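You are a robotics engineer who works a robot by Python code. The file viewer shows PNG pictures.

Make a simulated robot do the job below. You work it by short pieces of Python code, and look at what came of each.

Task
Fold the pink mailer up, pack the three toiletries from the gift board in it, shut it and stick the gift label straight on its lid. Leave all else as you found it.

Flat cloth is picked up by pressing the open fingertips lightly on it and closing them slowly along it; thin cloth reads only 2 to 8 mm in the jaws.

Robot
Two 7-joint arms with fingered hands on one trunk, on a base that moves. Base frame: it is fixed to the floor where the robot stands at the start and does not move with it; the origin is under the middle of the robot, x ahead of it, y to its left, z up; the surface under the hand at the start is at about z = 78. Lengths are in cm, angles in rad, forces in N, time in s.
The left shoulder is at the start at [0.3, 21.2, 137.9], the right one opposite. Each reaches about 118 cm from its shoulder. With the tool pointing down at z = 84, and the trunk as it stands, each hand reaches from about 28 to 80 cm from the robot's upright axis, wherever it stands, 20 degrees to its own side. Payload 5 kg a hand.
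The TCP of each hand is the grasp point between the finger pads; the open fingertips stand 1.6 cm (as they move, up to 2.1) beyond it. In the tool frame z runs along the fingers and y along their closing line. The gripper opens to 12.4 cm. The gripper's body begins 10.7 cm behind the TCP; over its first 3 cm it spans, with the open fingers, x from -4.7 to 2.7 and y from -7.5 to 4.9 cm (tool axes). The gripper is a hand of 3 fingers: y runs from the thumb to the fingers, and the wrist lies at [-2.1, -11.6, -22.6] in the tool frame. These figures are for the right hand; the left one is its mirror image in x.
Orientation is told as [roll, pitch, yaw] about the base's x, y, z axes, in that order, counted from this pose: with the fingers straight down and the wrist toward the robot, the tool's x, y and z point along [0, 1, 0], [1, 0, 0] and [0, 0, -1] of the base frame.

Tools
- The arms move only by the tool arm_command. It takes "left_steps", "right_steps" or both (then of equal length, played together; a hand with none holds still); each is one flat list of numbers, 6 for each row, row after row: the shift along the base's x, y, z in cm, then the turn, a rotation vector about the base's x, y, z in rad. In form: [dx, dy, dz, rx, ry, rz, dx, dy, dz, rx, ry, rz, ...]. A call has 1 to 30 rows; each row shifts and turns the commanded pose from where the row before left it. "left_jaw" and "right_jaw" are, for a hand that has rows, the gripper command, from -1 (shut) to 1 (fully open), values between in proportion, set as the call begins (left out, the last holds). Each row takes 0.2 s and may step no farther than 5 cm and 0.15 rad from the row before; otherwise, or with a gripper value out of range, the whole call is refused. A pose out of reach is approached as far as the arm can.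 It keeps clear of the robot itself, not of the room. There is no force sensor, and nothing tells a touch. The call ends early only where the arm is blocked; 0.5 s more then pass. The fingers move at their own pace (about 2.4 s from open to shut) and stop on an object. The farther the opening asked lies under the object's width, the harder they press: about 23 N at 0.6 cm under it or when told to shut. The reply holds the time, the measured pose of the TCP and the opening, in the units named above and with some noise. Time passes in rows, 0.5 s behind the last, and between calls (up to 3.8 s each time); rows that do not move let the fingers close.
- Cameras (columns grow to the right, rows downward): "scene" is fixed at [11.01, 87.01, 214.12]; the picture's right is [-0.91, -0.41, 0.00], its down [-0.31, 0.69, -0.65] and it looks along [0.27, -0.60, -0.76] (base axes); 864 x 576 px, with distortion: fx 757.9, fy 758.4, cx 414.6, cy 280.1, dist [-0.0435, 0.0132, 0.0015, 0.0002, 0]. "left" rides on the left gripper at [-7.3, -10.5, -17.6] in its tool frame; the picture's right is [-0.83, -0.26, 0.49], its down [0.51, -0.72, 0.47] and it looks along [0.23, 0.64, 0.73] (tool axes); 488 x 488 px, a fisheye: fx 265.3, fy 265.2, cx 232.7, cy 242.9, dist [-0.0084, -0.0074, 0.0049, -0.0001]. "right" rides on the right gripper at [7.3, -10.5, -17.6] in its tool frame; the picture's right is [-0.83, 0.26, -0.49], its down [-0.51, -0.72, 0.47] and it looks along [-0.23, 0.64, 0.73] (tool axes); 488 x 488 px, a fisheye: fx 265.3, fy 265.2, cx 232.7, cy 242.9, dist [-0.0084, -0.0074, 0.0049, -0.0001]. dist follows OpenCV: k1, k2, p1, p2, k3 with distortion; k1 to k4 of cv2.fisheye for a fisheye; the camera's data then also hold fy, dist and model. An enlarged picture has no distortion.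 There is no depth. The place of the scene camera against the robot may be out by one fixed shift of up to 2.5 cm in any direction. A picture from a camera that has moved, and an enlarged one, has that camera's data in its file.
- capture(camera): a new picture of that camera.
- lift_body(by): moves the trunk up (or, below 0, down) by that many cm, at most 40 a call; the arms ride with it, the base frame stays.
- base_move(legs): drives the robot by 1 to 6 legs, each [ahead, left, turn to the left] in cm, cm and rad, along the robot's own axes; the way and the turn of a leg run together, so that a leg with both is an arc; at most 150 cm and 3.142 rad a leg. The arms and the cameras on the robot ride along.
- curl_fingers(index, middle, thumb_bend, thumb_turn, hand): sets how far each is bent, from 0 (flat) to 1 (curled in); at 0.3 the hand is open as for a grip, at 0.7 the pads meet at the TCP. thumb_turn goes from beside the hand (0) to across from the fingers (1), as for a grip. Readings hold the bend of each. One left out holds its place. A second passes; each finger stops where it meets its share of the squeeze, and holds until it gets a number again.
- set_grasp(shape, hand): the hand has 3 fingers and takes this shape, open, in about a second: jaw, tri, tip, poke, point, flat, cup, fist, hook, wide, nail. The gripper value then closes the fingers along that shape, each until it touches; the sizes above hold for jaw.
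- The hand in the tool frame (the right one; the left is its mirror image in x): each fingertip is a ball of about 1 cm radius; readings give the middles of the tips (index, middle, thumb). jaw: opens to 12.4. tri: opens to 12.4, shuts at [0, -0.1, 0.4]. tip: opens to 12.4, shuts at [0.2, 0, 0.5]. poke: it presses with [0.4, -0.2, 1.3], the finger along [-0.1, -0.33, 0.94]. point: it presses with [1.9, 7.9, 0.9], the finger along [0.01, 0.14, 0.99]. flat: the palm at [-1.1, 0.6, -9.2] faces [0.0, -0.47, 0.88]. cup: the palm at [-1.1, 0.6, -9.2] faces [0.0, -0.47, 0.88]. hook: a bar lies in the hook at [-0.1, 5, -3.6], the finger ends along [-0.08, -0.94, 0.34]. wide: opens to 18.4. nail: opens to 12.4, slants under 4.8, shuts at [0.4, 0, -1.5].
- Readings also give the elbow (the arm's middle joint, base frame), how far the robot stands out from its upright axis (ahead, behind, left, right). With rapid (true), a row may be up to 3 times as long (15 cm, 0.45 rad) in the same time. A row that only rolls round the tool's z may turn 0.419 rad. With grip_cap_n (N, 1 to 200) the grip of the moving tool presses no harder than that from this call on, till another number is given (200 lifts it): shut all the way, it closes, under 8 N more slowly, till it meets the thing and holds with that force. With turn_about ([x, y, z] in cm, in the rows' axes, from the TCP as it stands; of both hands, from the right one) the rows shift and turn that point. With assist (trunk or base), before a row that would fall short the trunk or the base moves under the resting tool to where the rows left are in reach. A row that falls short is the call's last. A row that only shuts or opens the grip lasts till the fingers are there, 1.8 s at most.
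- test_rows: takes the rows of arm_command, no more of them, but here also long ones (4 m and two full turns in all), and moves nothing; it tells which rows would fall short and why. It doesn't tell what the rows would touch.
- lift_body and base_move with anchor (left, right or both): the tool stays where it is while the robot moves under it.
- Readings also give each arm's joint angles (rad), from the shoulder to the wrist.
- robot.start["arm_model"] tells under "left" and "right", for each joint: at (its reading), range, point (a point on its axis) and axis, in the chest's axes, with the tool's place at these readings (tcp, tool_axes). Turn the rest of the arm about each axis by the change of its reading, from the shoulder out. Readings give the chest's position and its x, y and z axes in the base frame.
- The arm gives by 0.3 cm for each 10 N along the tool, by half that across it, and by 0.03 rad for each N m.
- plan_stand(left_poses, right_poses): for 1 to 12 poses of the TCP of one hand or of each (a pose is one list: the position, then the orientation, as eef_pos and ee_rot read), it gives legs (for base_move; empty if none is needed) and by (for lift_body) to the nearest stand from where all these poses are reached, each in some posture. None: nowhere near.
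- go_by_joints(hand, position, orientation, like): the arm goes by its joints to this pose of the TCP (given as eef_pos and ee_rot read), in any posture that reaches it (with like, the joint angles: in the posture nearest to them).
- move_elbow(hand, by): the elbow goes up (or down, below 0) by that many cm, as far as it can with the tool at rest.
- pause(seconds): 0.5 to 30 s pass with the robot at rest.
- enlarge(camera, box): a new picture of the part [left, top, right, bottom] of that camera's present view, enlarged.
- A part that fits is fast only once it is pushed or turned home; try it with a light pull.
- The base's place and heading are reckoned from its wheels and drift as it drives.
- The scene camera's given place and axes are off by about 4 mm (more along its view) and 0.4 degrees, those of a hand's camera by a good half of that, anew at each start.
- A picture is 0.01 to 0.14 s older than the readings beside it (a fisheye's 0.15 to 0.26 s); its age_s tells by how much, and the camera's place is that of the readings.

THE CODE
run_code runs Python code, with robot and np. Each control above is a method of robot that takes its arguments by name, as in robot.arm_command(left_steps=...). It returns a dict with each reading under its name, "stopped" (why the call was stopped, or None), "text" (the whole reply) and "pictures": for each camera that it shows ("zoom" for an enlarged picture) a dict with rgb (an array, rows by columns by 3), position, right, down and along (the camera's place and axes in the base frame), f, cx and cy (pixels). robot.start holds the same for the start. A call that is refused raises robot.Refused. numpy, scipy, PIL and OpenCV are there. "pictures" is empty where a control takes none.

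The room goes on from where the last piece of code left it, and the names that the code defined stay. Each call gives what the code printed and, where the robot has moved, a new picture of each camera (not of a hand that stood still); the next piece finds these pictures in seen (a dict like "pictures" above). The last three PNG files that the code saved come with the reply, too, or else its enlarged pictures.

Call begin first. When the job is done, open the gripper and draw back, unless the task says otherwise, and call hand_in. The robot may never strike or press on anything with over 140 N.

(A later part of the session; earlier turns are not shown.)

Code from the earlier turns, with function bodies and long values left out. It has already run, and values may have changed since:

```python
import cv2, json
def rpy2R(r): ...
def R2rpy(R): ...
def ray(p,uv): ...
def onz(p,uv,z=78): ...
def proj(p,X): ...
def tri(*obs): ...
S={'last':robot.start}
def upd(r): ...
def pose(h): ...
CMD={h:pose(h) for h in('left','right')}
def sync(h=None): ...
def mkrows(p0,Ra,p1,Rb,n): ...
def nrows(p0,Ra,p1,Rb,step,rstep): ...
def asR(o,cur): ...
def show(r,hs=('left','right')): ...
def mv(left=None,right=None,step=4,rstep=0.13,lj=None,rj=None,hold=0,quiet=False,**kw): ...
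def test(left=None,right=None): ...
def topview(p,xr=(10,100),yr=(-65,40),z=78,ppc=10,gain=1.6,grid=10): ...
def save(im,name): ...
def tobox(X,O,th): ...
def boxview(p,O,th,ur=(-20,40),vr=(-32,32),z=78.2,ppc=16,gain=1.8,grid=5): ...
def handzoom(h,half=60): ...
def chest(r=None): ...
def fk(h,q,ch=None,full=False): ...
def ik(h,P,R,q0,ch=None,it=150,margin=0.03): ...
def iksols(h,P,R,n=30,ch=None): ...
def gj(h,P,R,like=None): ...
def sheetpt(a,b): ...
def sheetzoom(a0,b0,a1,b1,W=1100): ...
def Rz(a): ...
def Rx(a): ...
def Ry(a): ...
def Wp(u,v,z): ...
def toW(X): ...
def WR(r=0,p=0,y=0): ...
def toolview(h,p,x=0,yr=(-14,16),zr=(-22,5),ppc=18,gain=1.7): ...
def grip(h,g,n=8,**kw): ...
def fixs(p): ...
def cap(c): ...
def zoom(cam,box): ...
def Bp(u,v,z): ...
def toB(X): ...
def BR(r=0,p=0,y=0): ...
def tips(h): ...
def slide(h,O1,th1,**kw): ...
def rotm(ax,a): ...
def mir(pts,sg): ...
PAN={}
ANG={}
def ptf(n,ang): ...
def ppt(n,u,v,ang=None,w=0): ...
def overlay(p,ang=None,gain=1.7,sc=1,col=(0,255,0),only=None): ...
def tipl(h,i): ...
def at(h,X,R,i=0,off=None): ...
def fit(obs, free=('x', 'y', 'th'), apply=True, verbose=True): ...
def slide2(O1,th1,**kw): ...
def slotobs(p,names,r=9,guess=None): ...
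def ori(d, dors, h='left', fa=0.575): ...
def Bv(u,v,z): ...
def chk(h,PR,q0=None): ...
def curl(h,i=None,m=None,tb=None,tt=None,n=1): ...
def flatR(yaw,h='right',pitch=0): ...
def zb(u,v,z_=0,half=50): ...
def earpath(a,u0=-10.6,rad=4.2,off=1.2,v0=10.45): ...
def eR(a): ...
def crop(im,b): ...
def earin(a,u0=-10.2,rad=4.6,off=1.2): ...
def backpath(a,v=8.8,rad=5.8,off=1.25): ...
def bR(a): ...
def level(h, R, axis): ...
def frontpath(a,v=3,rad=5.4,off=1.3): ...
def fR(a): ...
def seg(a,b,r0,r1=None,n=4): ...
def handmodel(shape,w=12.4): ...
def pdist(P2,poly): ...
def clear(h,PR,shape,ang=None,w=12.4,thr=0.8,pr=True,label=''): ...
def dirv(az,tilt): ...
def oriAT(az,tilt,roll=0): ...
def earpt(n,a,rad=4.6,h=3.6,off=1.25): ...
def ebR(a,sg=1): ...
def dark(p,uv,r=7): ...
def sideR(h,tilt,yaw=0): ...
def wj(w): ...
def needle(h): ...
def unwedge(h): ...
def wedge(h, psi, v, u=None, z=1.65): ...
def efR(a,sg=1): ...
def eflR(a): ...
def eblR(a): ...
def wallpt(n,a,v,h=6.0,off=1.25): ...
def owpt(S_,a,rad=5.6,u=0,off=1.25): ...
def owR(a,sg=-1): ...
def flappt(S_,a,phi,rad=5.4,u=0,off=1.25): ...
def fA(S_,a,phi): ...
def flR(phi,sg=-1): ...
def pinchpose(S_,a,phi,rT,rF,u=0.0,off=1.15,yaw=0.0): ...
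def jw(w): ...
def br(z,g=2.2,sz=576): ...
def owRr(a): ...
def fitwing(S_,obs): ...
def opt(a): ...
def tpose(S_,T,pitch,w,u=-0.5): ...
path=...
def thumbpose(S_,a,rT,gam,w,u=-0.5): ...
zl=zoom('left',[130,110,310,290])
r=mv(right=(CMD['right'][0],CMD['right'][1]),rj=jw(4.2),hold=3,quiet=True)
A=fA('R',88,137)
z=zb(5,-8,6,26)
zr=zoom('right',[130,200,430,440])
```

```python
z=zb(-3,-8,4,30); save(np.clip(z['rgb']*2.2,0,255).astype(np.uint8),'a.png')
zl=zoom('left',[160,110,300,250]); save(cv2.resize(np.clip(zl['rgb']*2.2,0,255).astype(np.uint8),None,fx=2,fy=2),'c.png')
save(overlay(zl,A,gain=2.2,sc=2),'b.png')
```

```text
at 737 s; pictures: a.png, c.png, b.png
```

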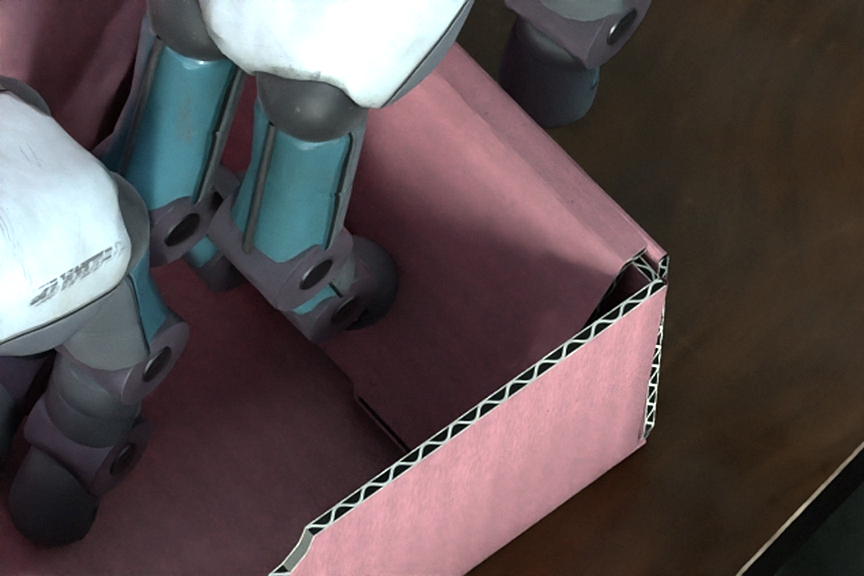

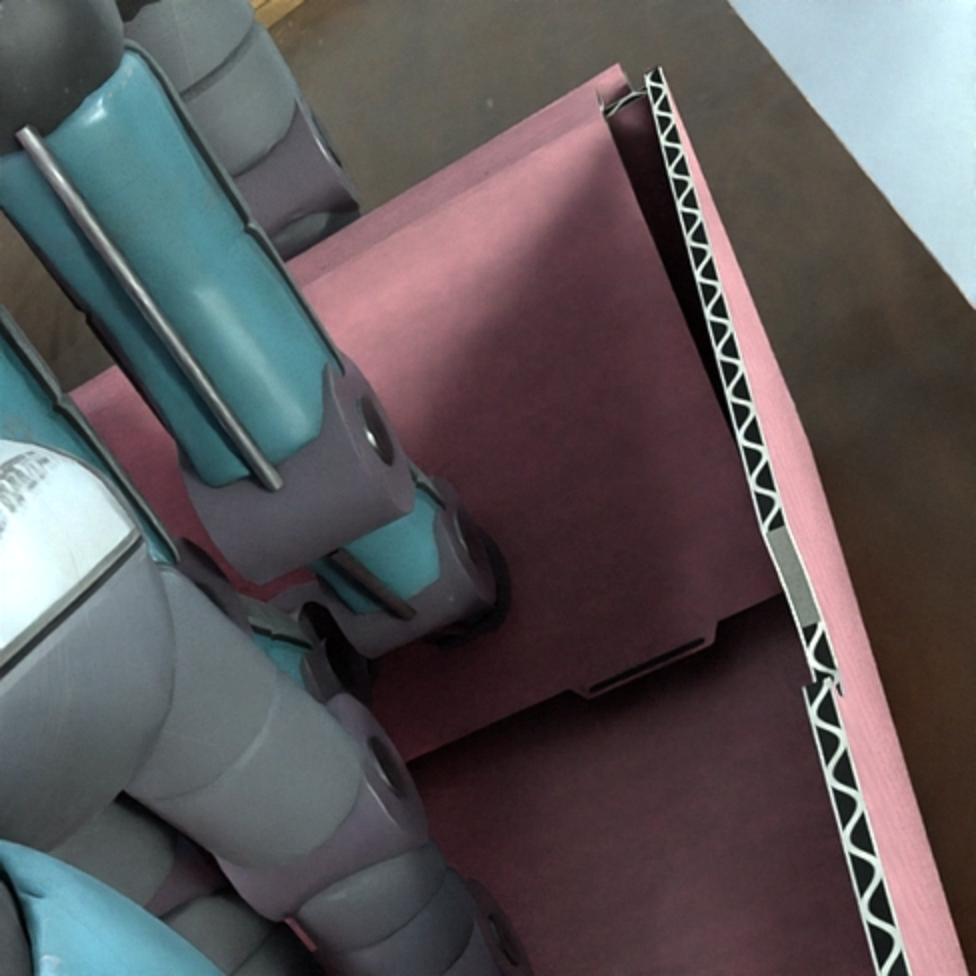

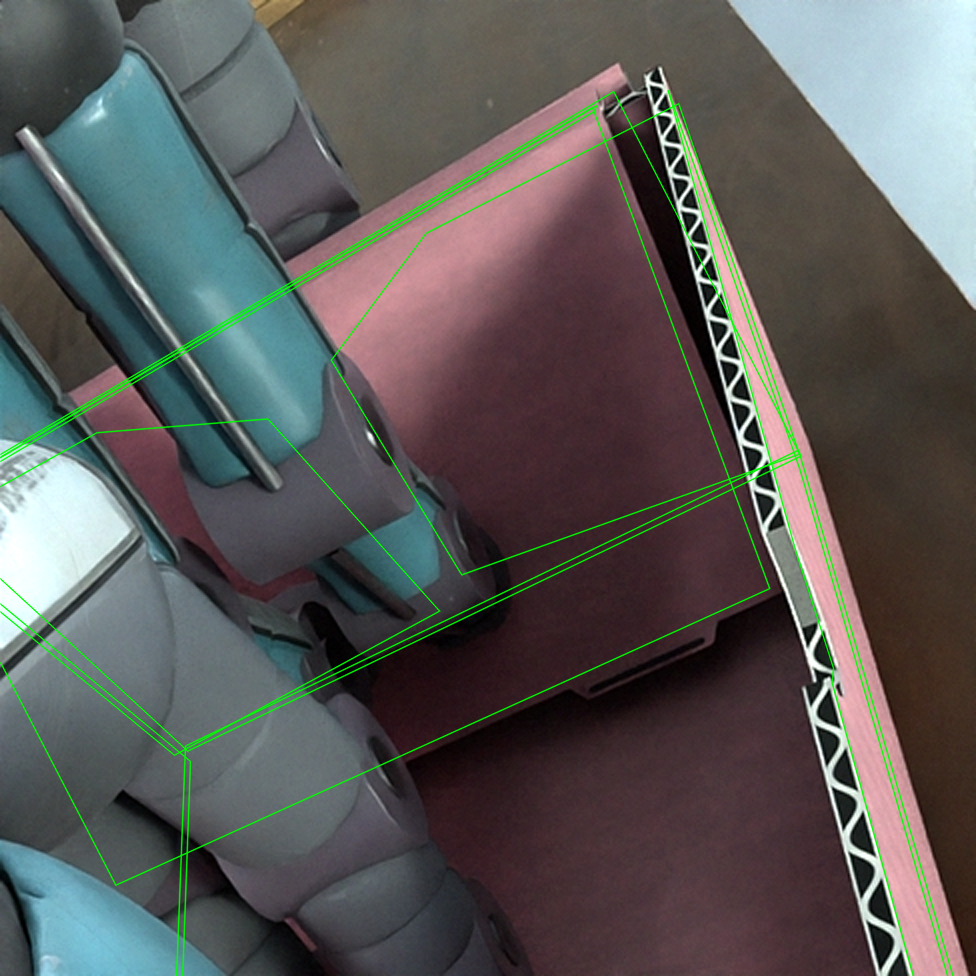

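```python
for n,a_,b_ in (('wall top',(666,254),(620,65)),('roll in',(643,250),(603,112)),('F top',(665,284),(656,70)),('tab',(357,400),(586,697)),('notch',(308,530),(812,625))):
    X_=tri((z,a_),(zl,(b_[0]/2,b_[1]/2)))
    print(n,X_ if not isinstance(X_,np.ndarray) else toB(X_).round(2))
print(PAN['eFR'],PAN['eBR'])
```

```text
wall top (array([37.63,  9.22, 85.9 ]), [0.02, 0.02])
roll in (array([38.15,  9.13, 85.53]), [0.01, 0.01])
F top (array([37.41,  9.82, 85.79]), [0.04, 0.04])
tab (array([43.59, 11.42, 79.54]), [0.07, 0.07])
notch (array([41.95, 17.55, 84.12]), [0.29, 0.29])
('F', (0, -10.45), (-1, 0, 0), [(-7.1, -10.45), (-7.1, -16.8), (-12.15, -16.8), (-13.5, -14.5), (-13.8, -10.45)]) ('B', (0, -10.45), (-1, 0, 0), [(7.1, -10.45), (7.1, -16.8), (12.3, -16.8), (13.7, -14.4), (13.95, -10.45)])
at 737 s; pictures: none, as the robot has not moved
```

```python
for n,a_,b_ in (('wall top',(666,254),(620,65)),('roll in',(643,250),(603,112)),('F top',(665,284),(656,70)),('tab',(357,400),(586,697))):
    X_,e=tri((z,a_),(zl,(b_[0]/2,b_[1]/2))); print(n,toB(X_).round(2),e)
print(toB(onz(z,(647,441),78.1)))
print([toB(t).round(2) for t in tips('right')],[toB(t).round(2) for t in tips('left')])
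```

```text
wall top [ -7.01 -10.68   7.9 ] [0.02, 0.02]
roll in [ -6.5  -10.53   7.53] [0.01, 0.01]
F top [ -7.47 -10.25   7.79] [0.04, 0.04]
tab [-2.68 -6.02  1.54] [0.07, 0.07]
[ -6.8  -10.79   0.1 ]
[array([-1.42, -6.86,  3.93]), array([ 0.92, -6.93,  4.05]), array([ -0.63, -12.96,   4.99])] [array([-0.69,  0.5 ,  1.53]), array([1.73, 0.96, 1.48]), array([-1.01,  5.96,  1.58])]
at 737 s; pictures: none, as the robot has not moved
```

```python
def st(h='right'): print(S['last'][h+'_gripper_width'],S['last'][h+'_bend'],toB(pose(h)[0]).round(2),[toB(t).round(2) for t in tips(h)])
PR,w,A=pinchpose('R',90,160,4.5,4.2,u=-0.5)
Rq=PR[1]
r=mv(right=(Bp(-0.7,-8.9,4.9),Rq),step=0.5,hold=1,quiet=True); st()
r=mv(right=(Bp(-0.7,-9.2,4.7),Rq),rj=jw(2.8),step=0.5,hold=3,quiet=True); st()
```

```text
4.13 [0.57, 0.59, 0.56, 1.0] [-0.83 -9.21  4.97] [array([-1.6 , -6.22,  4.05]), array([ 0.77, -6.57,  4.21]), array([ -0.86, -12.34,   5.05])]
2.74 [0.65, 0.64, 0.6, 1.0] [-0.86 -9.22  4.92] [array([-1.58, -7.35,  4.32]), array([ 0.71, -7.25,  4.33]), array([ -0.76, -11.66,   4.82])]
at 739 s; pictures: scene, right, left
```

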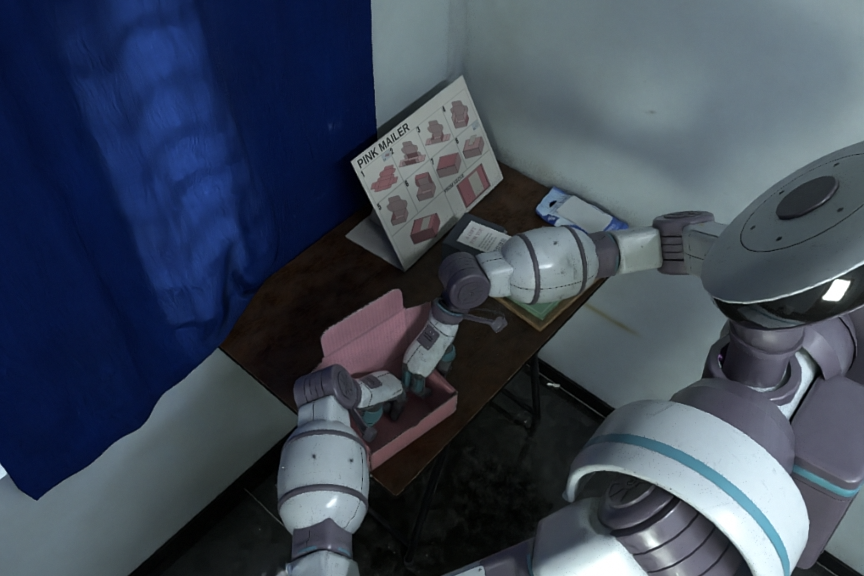

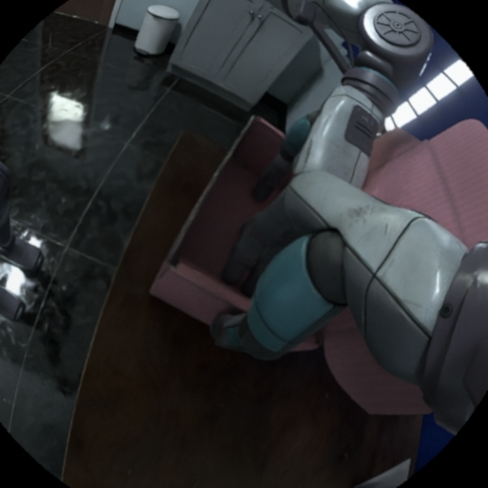

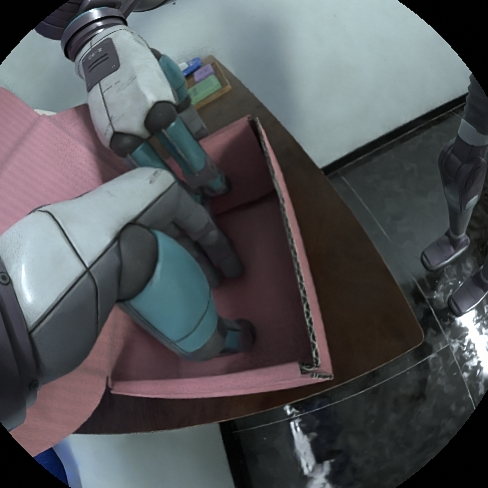

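```python
r=mv(right=(Bp(-0.7,-9.55,4.7),pinchpose('R',90,168,4.5,4.0)[0][1]),rj=jw(2.0),step=0.5,hold=3,quiet=True); st()
r=mv(right=(Bp(-0.7,-9.85,4.9),pinchpose('R',90,173,4.5,4.0)[0][1]),rj=jw(1.3),step=0.5,hold=3,quiet=True); st()
z=zb(-3,-8,4,30); save(np.clip(z['rgb']*2.2,0,255).astype(np.uint8),'a.png')
zl=zoom('left',[160,110,300,250]); save(cv2.resize(np.clip(zl['rgb']*2.2,0,255).astype(np.uint8),None,fx=1.5,fy=1.5),'c.png')
```

```text
2.18 [0.66, 0.65, 0.63, 1.0] [-0.76 -9.2   4.75] [array([-1.59, -7.57,  4.06]), array([ 0.74, -7.56,  4.04]), array([ -0.81, -11.38,   4.92])]
1.82 [0.68, 0.67, 0.64, 1.0] [-0.83 -9.59  4.82] [array([-1.64, -8.14,  4.17]), array([ 0.61, -8.19,  4.07]), array([ -0.8 , -11.47,   4.92])]
at 742 s; pictures: scene, right, left, a.png, c.png
```

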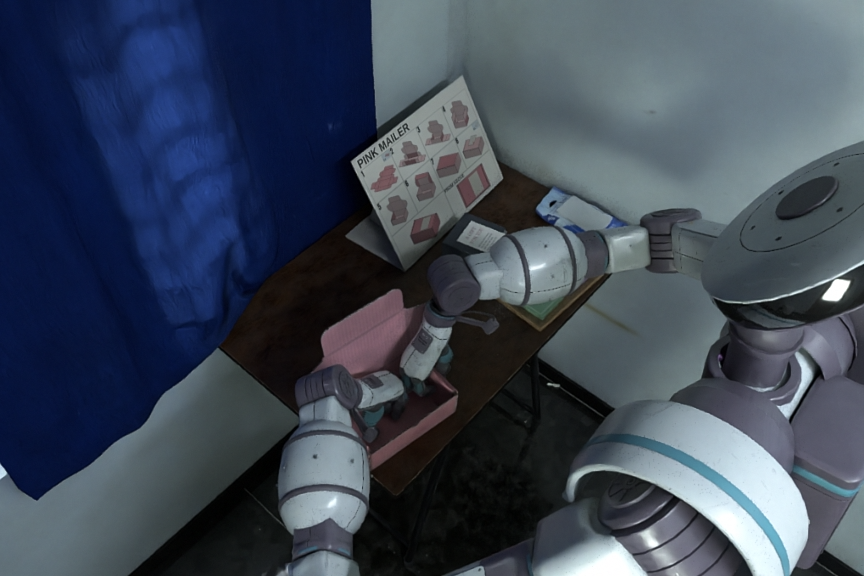

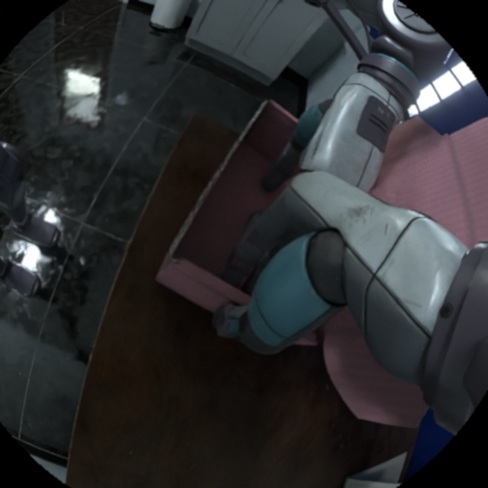

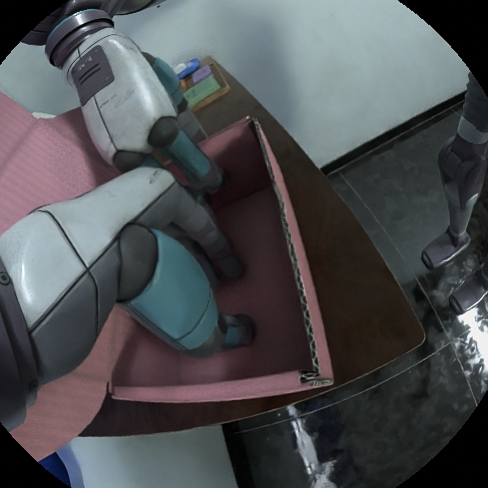

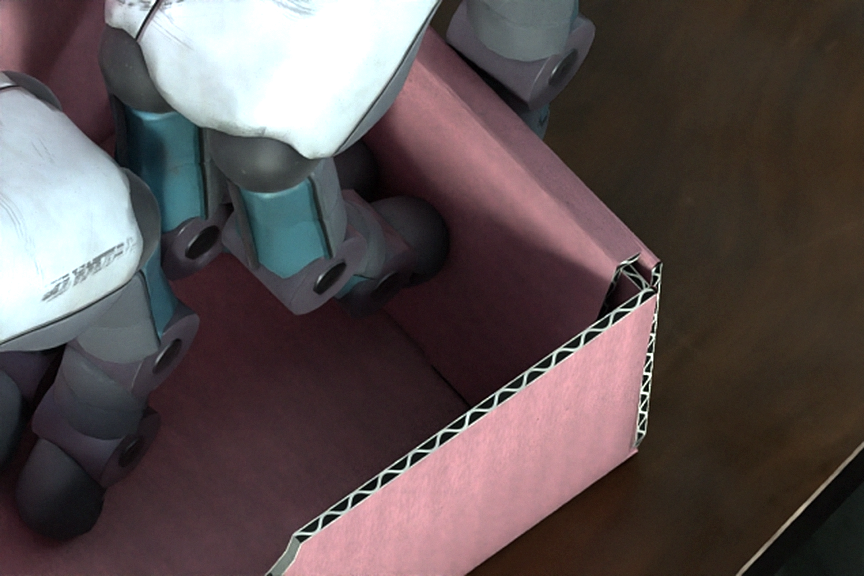

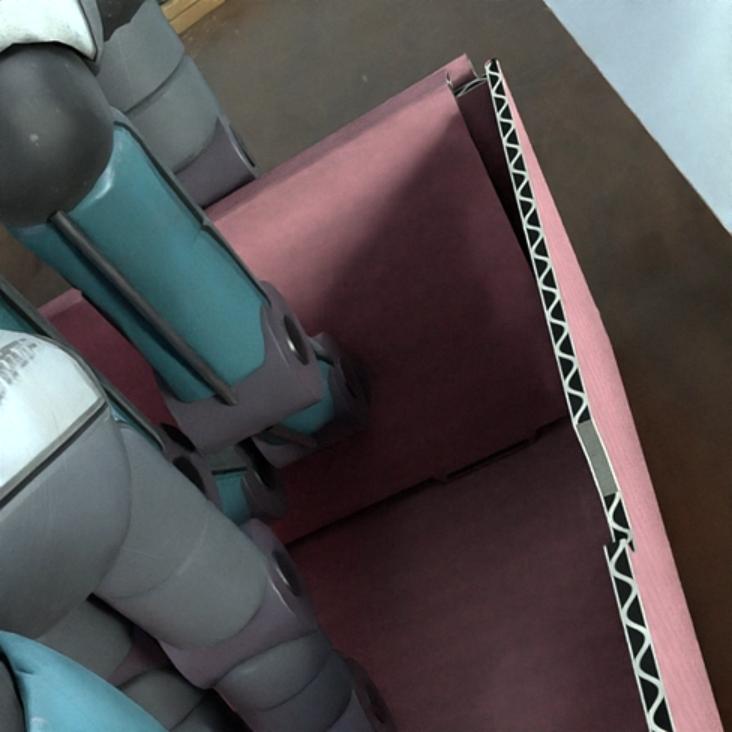

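```python
Rq=pinchpose('R',90,178,4.5,4.2)[0][1]
r=mv(right=(Bp(-0.7,-9.95,5.3),Rq),rj=jw(0.8),step=0.3,hold=3,quiet=True); st()
r=mv(right=(Bp(-0.7,-10.1,5.6),Rq),rj=jw(0.3),step=0.3,hold=3,quiet=True); st()
z=zb(-3,-8,4,30); save(np.clip(z['rgb']*2.2,0,255).astype(np.uint8),'a.png')
zl=zoom('left',[160,110,300,250]); save(cv2.resize(np.clip(zl['rgb']*2.2,0,255).astype(np.uint8),None,fx=1.5,fy=1.5),'c.png')
```

```text
1.41 [0.7, 0.69, 0.66, 1.0] [-0.9  -9.72  5.2 ] [array([-1.7 , -8.68,  4.47]), array([ 0.53, -8.63,  4.44]), array([ -0.95, -11.12,   5.54])]
1.42 [0.7, 0.69, 0.66, 1.0] [ -0.84 -10.01   5.31] [array([-1.64, -8.98,  4.57]), array([ 0.63, -8.92,  4.48]), array([ -0.89, -11.42,   5.66])]
at 745 s; pictures: scene, right, a.png, c.png
```

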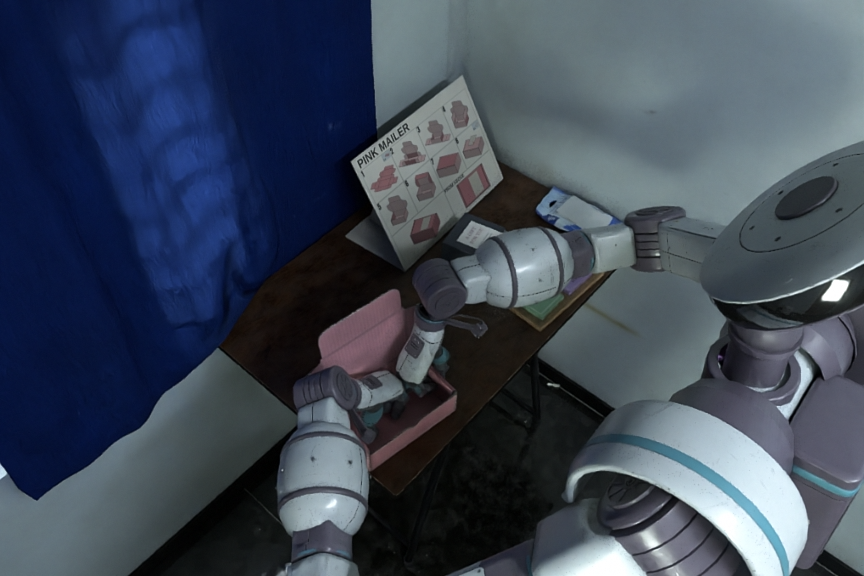

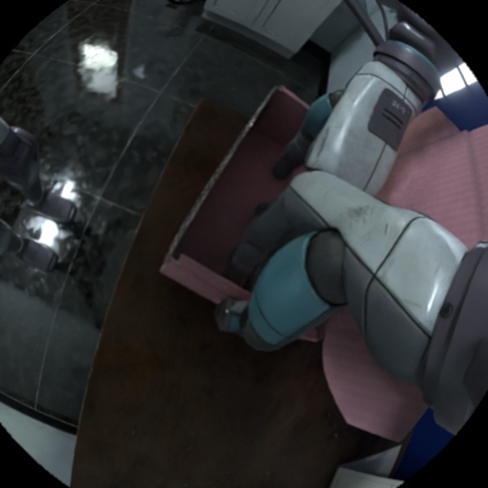

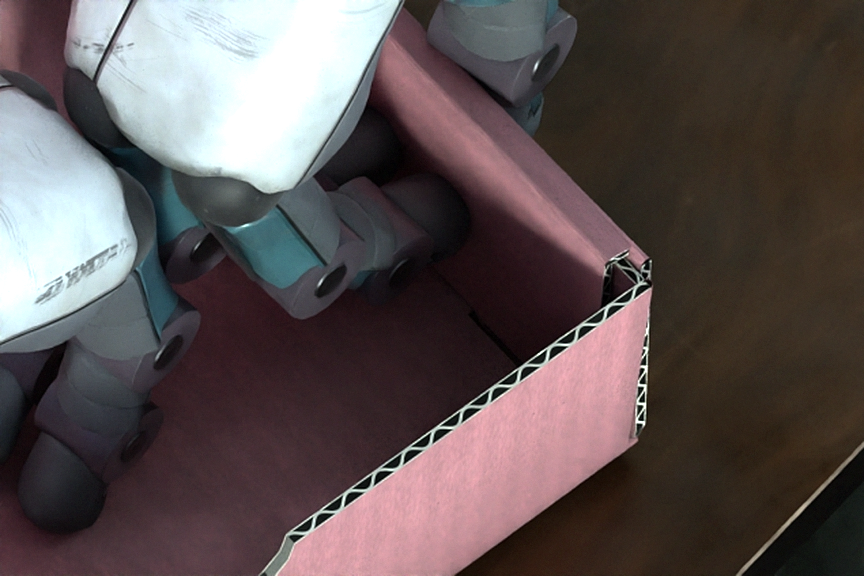

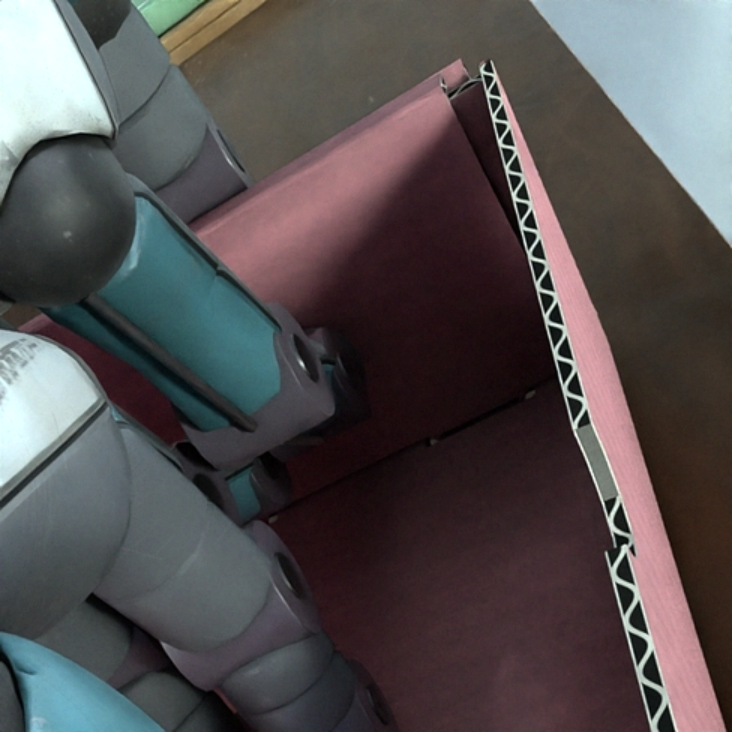

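```python
r=mv(right=(Bp(-0.7,-10.1,4.95),Rq),step=0.3,hold=2,quiet=True); st()
for w_ in (2.2,3.2,5.0):
    r=mv(right=(Bp(-0.7,-10.1,5.0),Rq),rj=jw(w_),hold=3,quiet=True); st()
z=zb(-3,-8,4,30); save(np.clip(z['rgb']*2.2,0,255).astype(np.uint8),'a.png')
zl=zoom('left',[160,110,300,250]); save(cv2.resize(np.clip(zl['rgb']*2.2,0,255).astype(np.uint8),None,fx=1.5,fy=1.5),'c.png')
```

```text
1.36 [0.7, 0.69, 0.66, 1.0] [-0.85 -9.92  4.77] [array([-1.64, -8.87,  4.09]), array([ 0.61, -8.81,  3.95]), array([ -0.87, -11.23,   5.19])]
2.22 [0.68, 0.66, 0.62, 1.0] [ -0.72 -10.07   4.81] [array([-1.46, -8.81,  4.  ]), array([ 0.91, -8.73,  3.85]), array([ -0.73, -11.86,   5.39])]
3.33 [0.6, 0.59, 0.59, 1.0] [ -0.82 -10.38   4.84] [array([-1.64, -8.22,  3.45]), array([ 0.75, -8.06,  3.37]), array([ -0.88, -12.95,   5.53])]
5.0 [0.54, 0.53, 0.54, 1.0] [ -0.72 -10.48   4.78] [array([-1.57, -7.6 ,  3.05]), array([ 0.93, -7.33,  2.94]), array([ -0.72, -13.95,   5.86])]
at 752 s; pictures: scene, right, left, a.png, c.png
```

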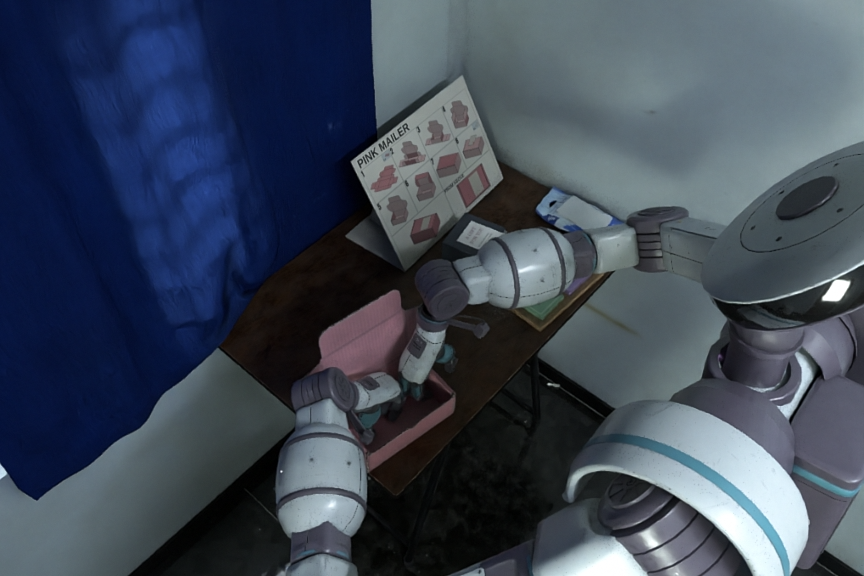

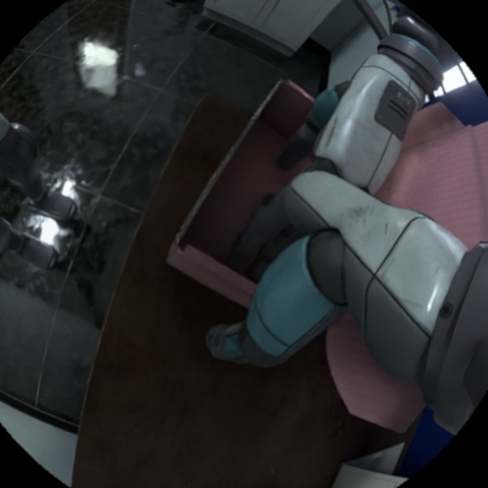

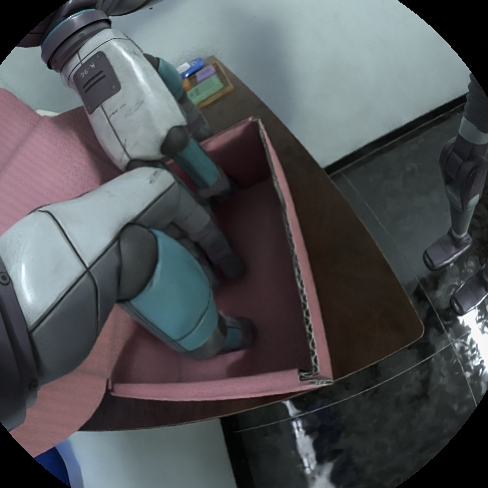

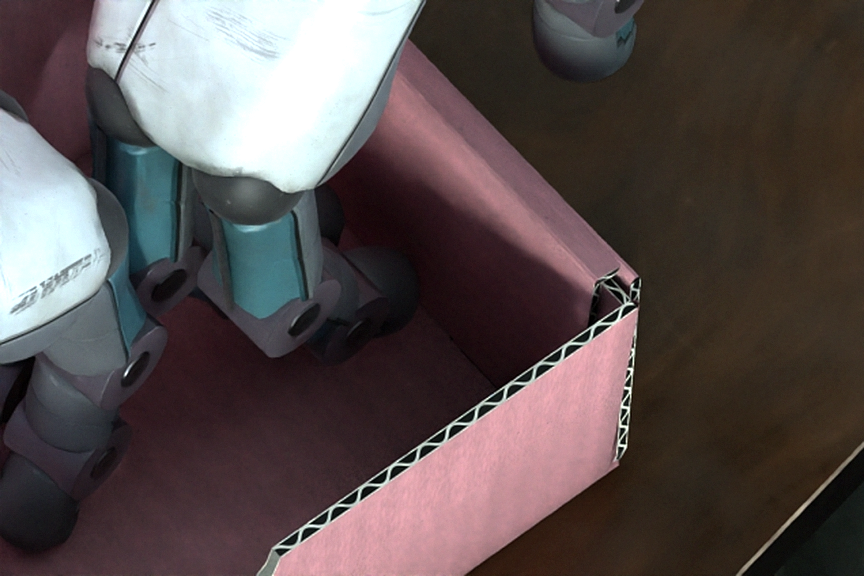

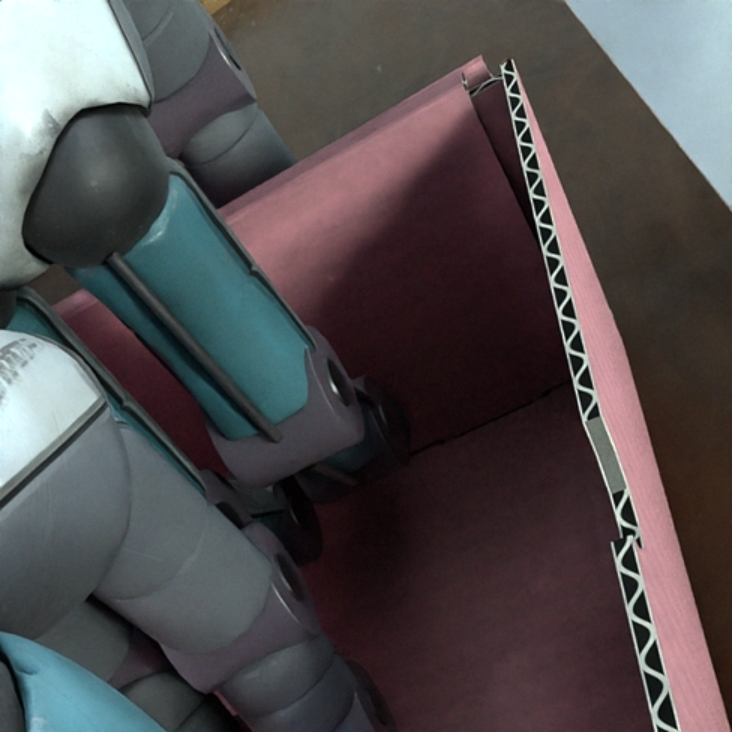

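```python
st('left')
r=mv(right=(Bp(-0.7,-10.3,5.2),Rq),rj=jw(3.6),hold=2,quiet=True); st(); st('left')
r=mv(right=[(Bp(-0.7,-10.4,11),Rq),(Bp(-3,-16,16),Rq)],step=1.5,hold=1,quiet=True); st(); st('left')
z=zb(-1,-6,3,42); save(np.clip(z['rgb']*2.0,0,255).astype(np.uint8),'a.png')
zl=zoom('left',[140,100,300,260]); save(cv2.resize(np.clip(zl['rgb']*2.2,0,255).astype(np.uint8),None,fx=1.5,fy=1.5),'c.png')
```

```text
3.55 [0.58, 0.59, 0.59, 1.0] [-0.39  3.74  1.95] [array([-0.61,  1.03,  1.47]), array([1.73, 1.36, 1.55]), array([-1.  ,  6.66,  1.58])]
3.48 [0.59, 0.61, 0.58, 1.0] [ -0.92 -10.34   5.05] [array([-1.86, -8.01,  3.48]), array([ 0.61, -8.27,  3.74]), array([ -0.89, -13.08,   5.85])]
3.96 [0.57, 0.56, 0.57, 1.0] [-0.26  3.37  2.  ] [array([-0.54,  0.4 ,  1.53]), array([1.84, 0.66, 1.49]), array([-0.8 ,  6.39,  1.61])]
3.75 [0.59, 0.58, 0.58, 1.0] [ -2.95 -15.78  16.02] [array([ -3.74, -13.45,  14.54]), array([ -1.38, -13.35,  14.46]), array([ -2.91, -18.67,  16.9 ])]
3.65 [0.59, 0.58, 0.58, 1.0] [-0.5   3.    1.83] [array([-0.78,  0.2 ,  1.32]), array([1.54, 0.51, 1.36]), array([-0.98,  5.7 ,  1.53])]
at 755 s; pictures: scene, right, left, a.png, c.png
```

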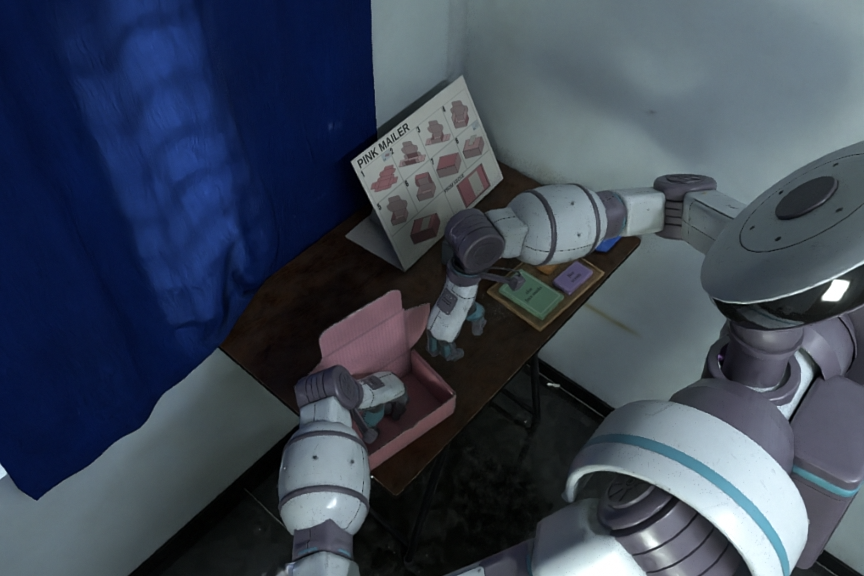

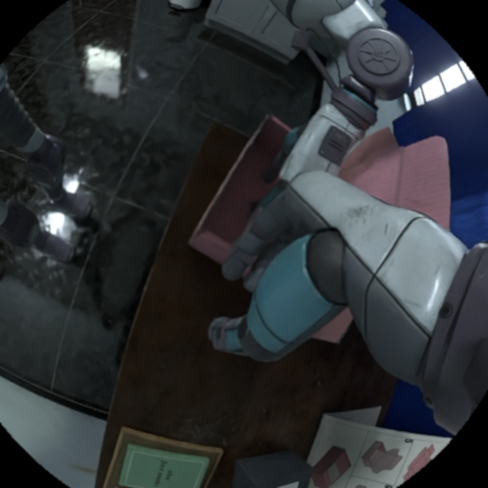

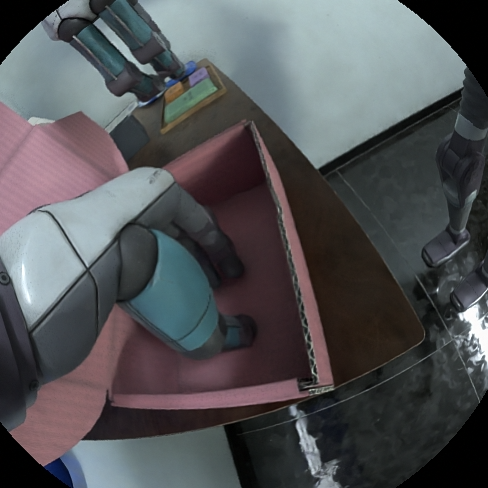

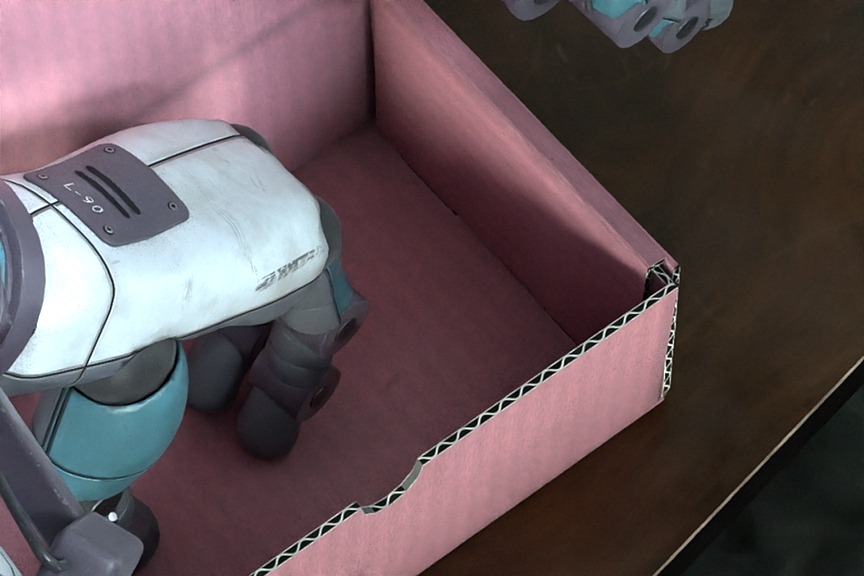

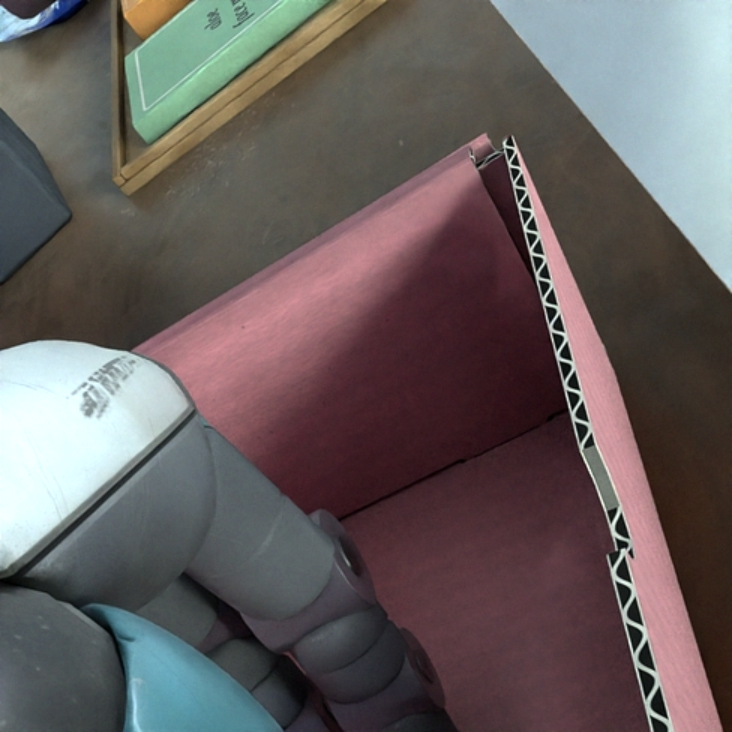

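```python
Pl,Rl=CMD['left']
r=mv(left=[(Pl+[0,0,2],Rl),(Pl+[0,0,12],Rl),(Bp(-8,10,22),Rl)],step=2,hold=1)
s=cap('scene')
z=zb(0,0,4,80); save(overlay(z,{**ANG,**fA('R',90,180)},gain=1.5),'a.png')
zi=zoom('scene',[480,225,630,335]); save(np.clip(zi['rgb']*1.7,0,255).astype(np.uint8),'b.png')
```

```text
left [ 46.16  27.98 100.04] [0.006, 0.001, -1.851] w 3.64 err [ 0.04 -0.13  0.04] q [ 0.83  0.96 -0.84  2.08  1.55 -1.24 -0.7 ]
at 759 s; pictures: scene, left, a.png, b.png
```

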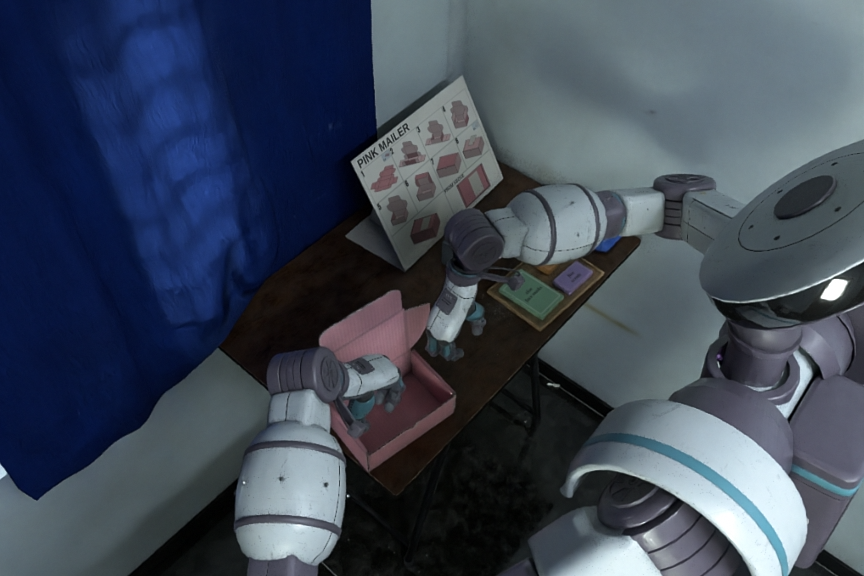

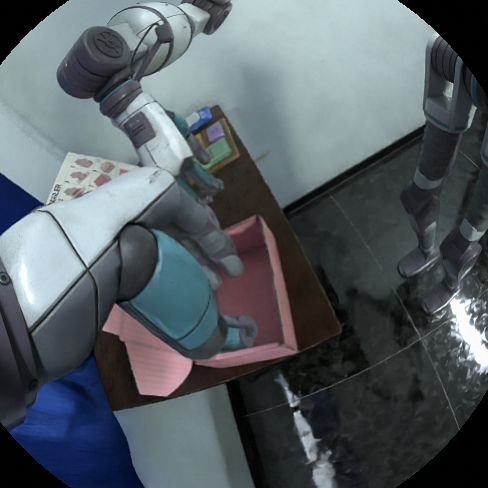

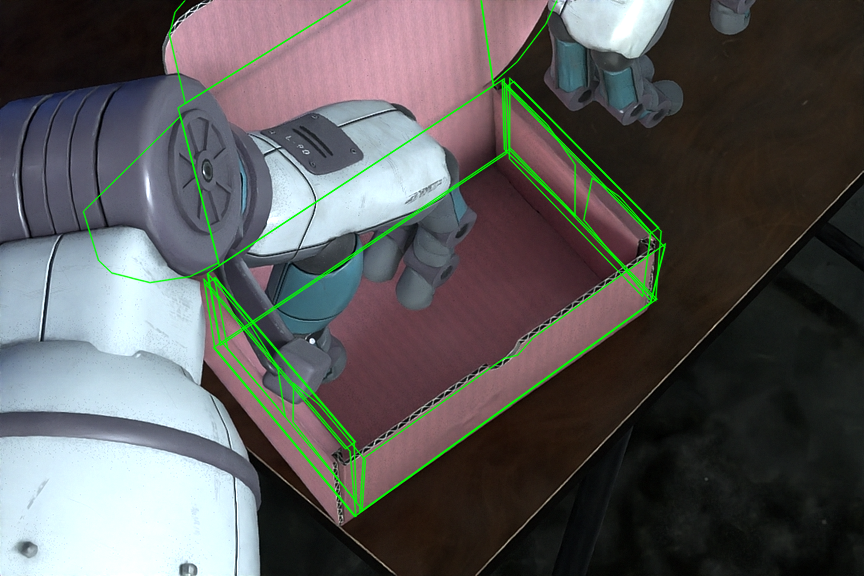

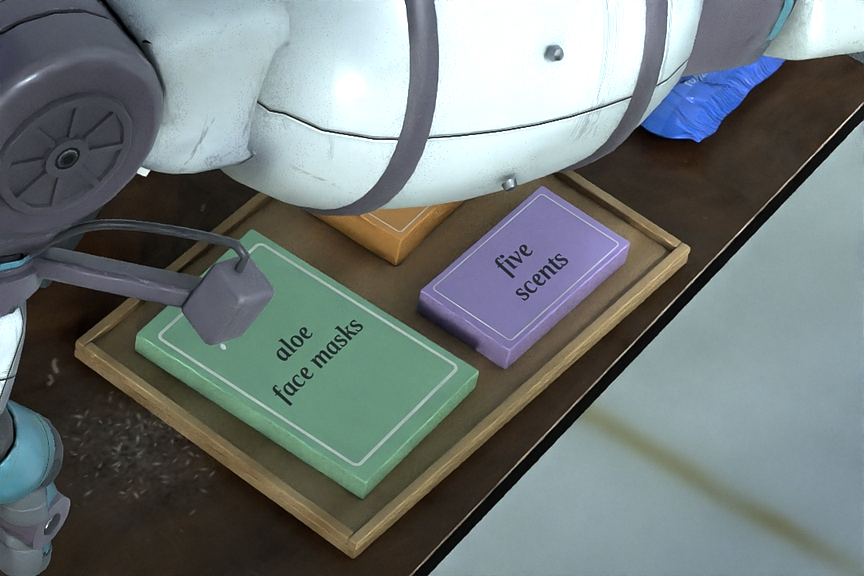

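```python
ANG.update(fA('R',90,180))
print(toW(CMD['right'][0]),toW(CMD['left'][0]))
tl=(Wp(20,24,100),WR(0,0,-0.8)); tr=(Wp(30,-22,100),WR(0,0,0.9))
test(left=tl,right=tr)
```

```text
[38.9  -3.62 94.  ] [ 38.92  22.85 100.  ]
left hand would fall short: row 1 (row 1: joint 4 at its end (1 is at the shoulder); short by 6.2 cm and 0.244 rad; the last pose is in reach with the trunk moved by -50.0 cm; with assist the robot looks for a place from which the rows are in reach)
left fingertips at the last pose, as now bent (base frame): [[28.8, 31.7, 99.6], [30.9, 32.7, 99.6], [26.9, 37.1, 99.7]]
right fingertips at the last pose, as now bent (base frame): [[27.0, -10.1, 99.5], [28.5, -12.0, 99.4], [22.9, -14.0, 99.6]]
at 759 s; pictures: scene
```

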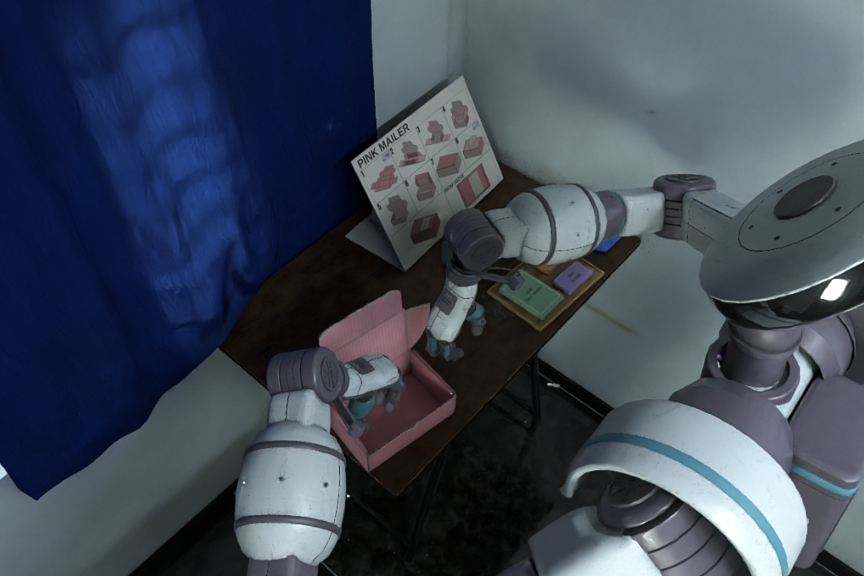

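```python
tl=(Wp(33,42,96),WR(0,0,-1.2)); tr=(Wp(33,-22,98),WR(0,0,1.0))
r=test(left=tl,right=tr)
if 'every row' in r['text']:
    r=mv(left=tl,right=tr,step=3,hold=2); print(toW(np.array(r['right_elbow'])))
    s=cap('scene')
    z=zb(0,0,6,85); save(overlay(z,ANG,gain=1.5),'a.png')
    zi=zoom('scene',[480,225,630,335]); save(np.clip(zi['rgb']*1.7,0,255).astype(np.uint8),'b.png')
```

```text
every row is in reach
left fingertips at the last pose, as now bent (base frame): [[45.2, 45.4, 95.6], [47.5, 45.5, 95.6], [45.5, 51.1, 95.7]]
right fingertips at the last pose, as now bent (base frame): [[29.7, -10.8, 97.5], [31.4, -12.6, 97.4], [26.0, -15.1, 97.6]]
  NOTE ['stopped in row 8 (right hand): the arm was blocked; the commanded pose is now the measured one']
  left [45.73 46.45 96.47] [0.006, -0.007, -1.513] w 3.64 err [0. 0. 0.] q [ 0.48  1.44 -0.71  2.14  1.71 -0.81 -0.78]
  right [ 29.28 -11.63  97.57] [0.0, 0.03, 0.748] w 3.75 err [0. 0. 0.] q [ 0.59  1.38 -0.8   2.25  1.39 -0.82 -0.29]
  STOPPED stopped in row 8 (right hand): the arm was blocked; the commanded pose is now the measured one
[ -2.49 -59.78 128.39]
at 761 s; pictures: scene, right, left, a.png, b.png
```

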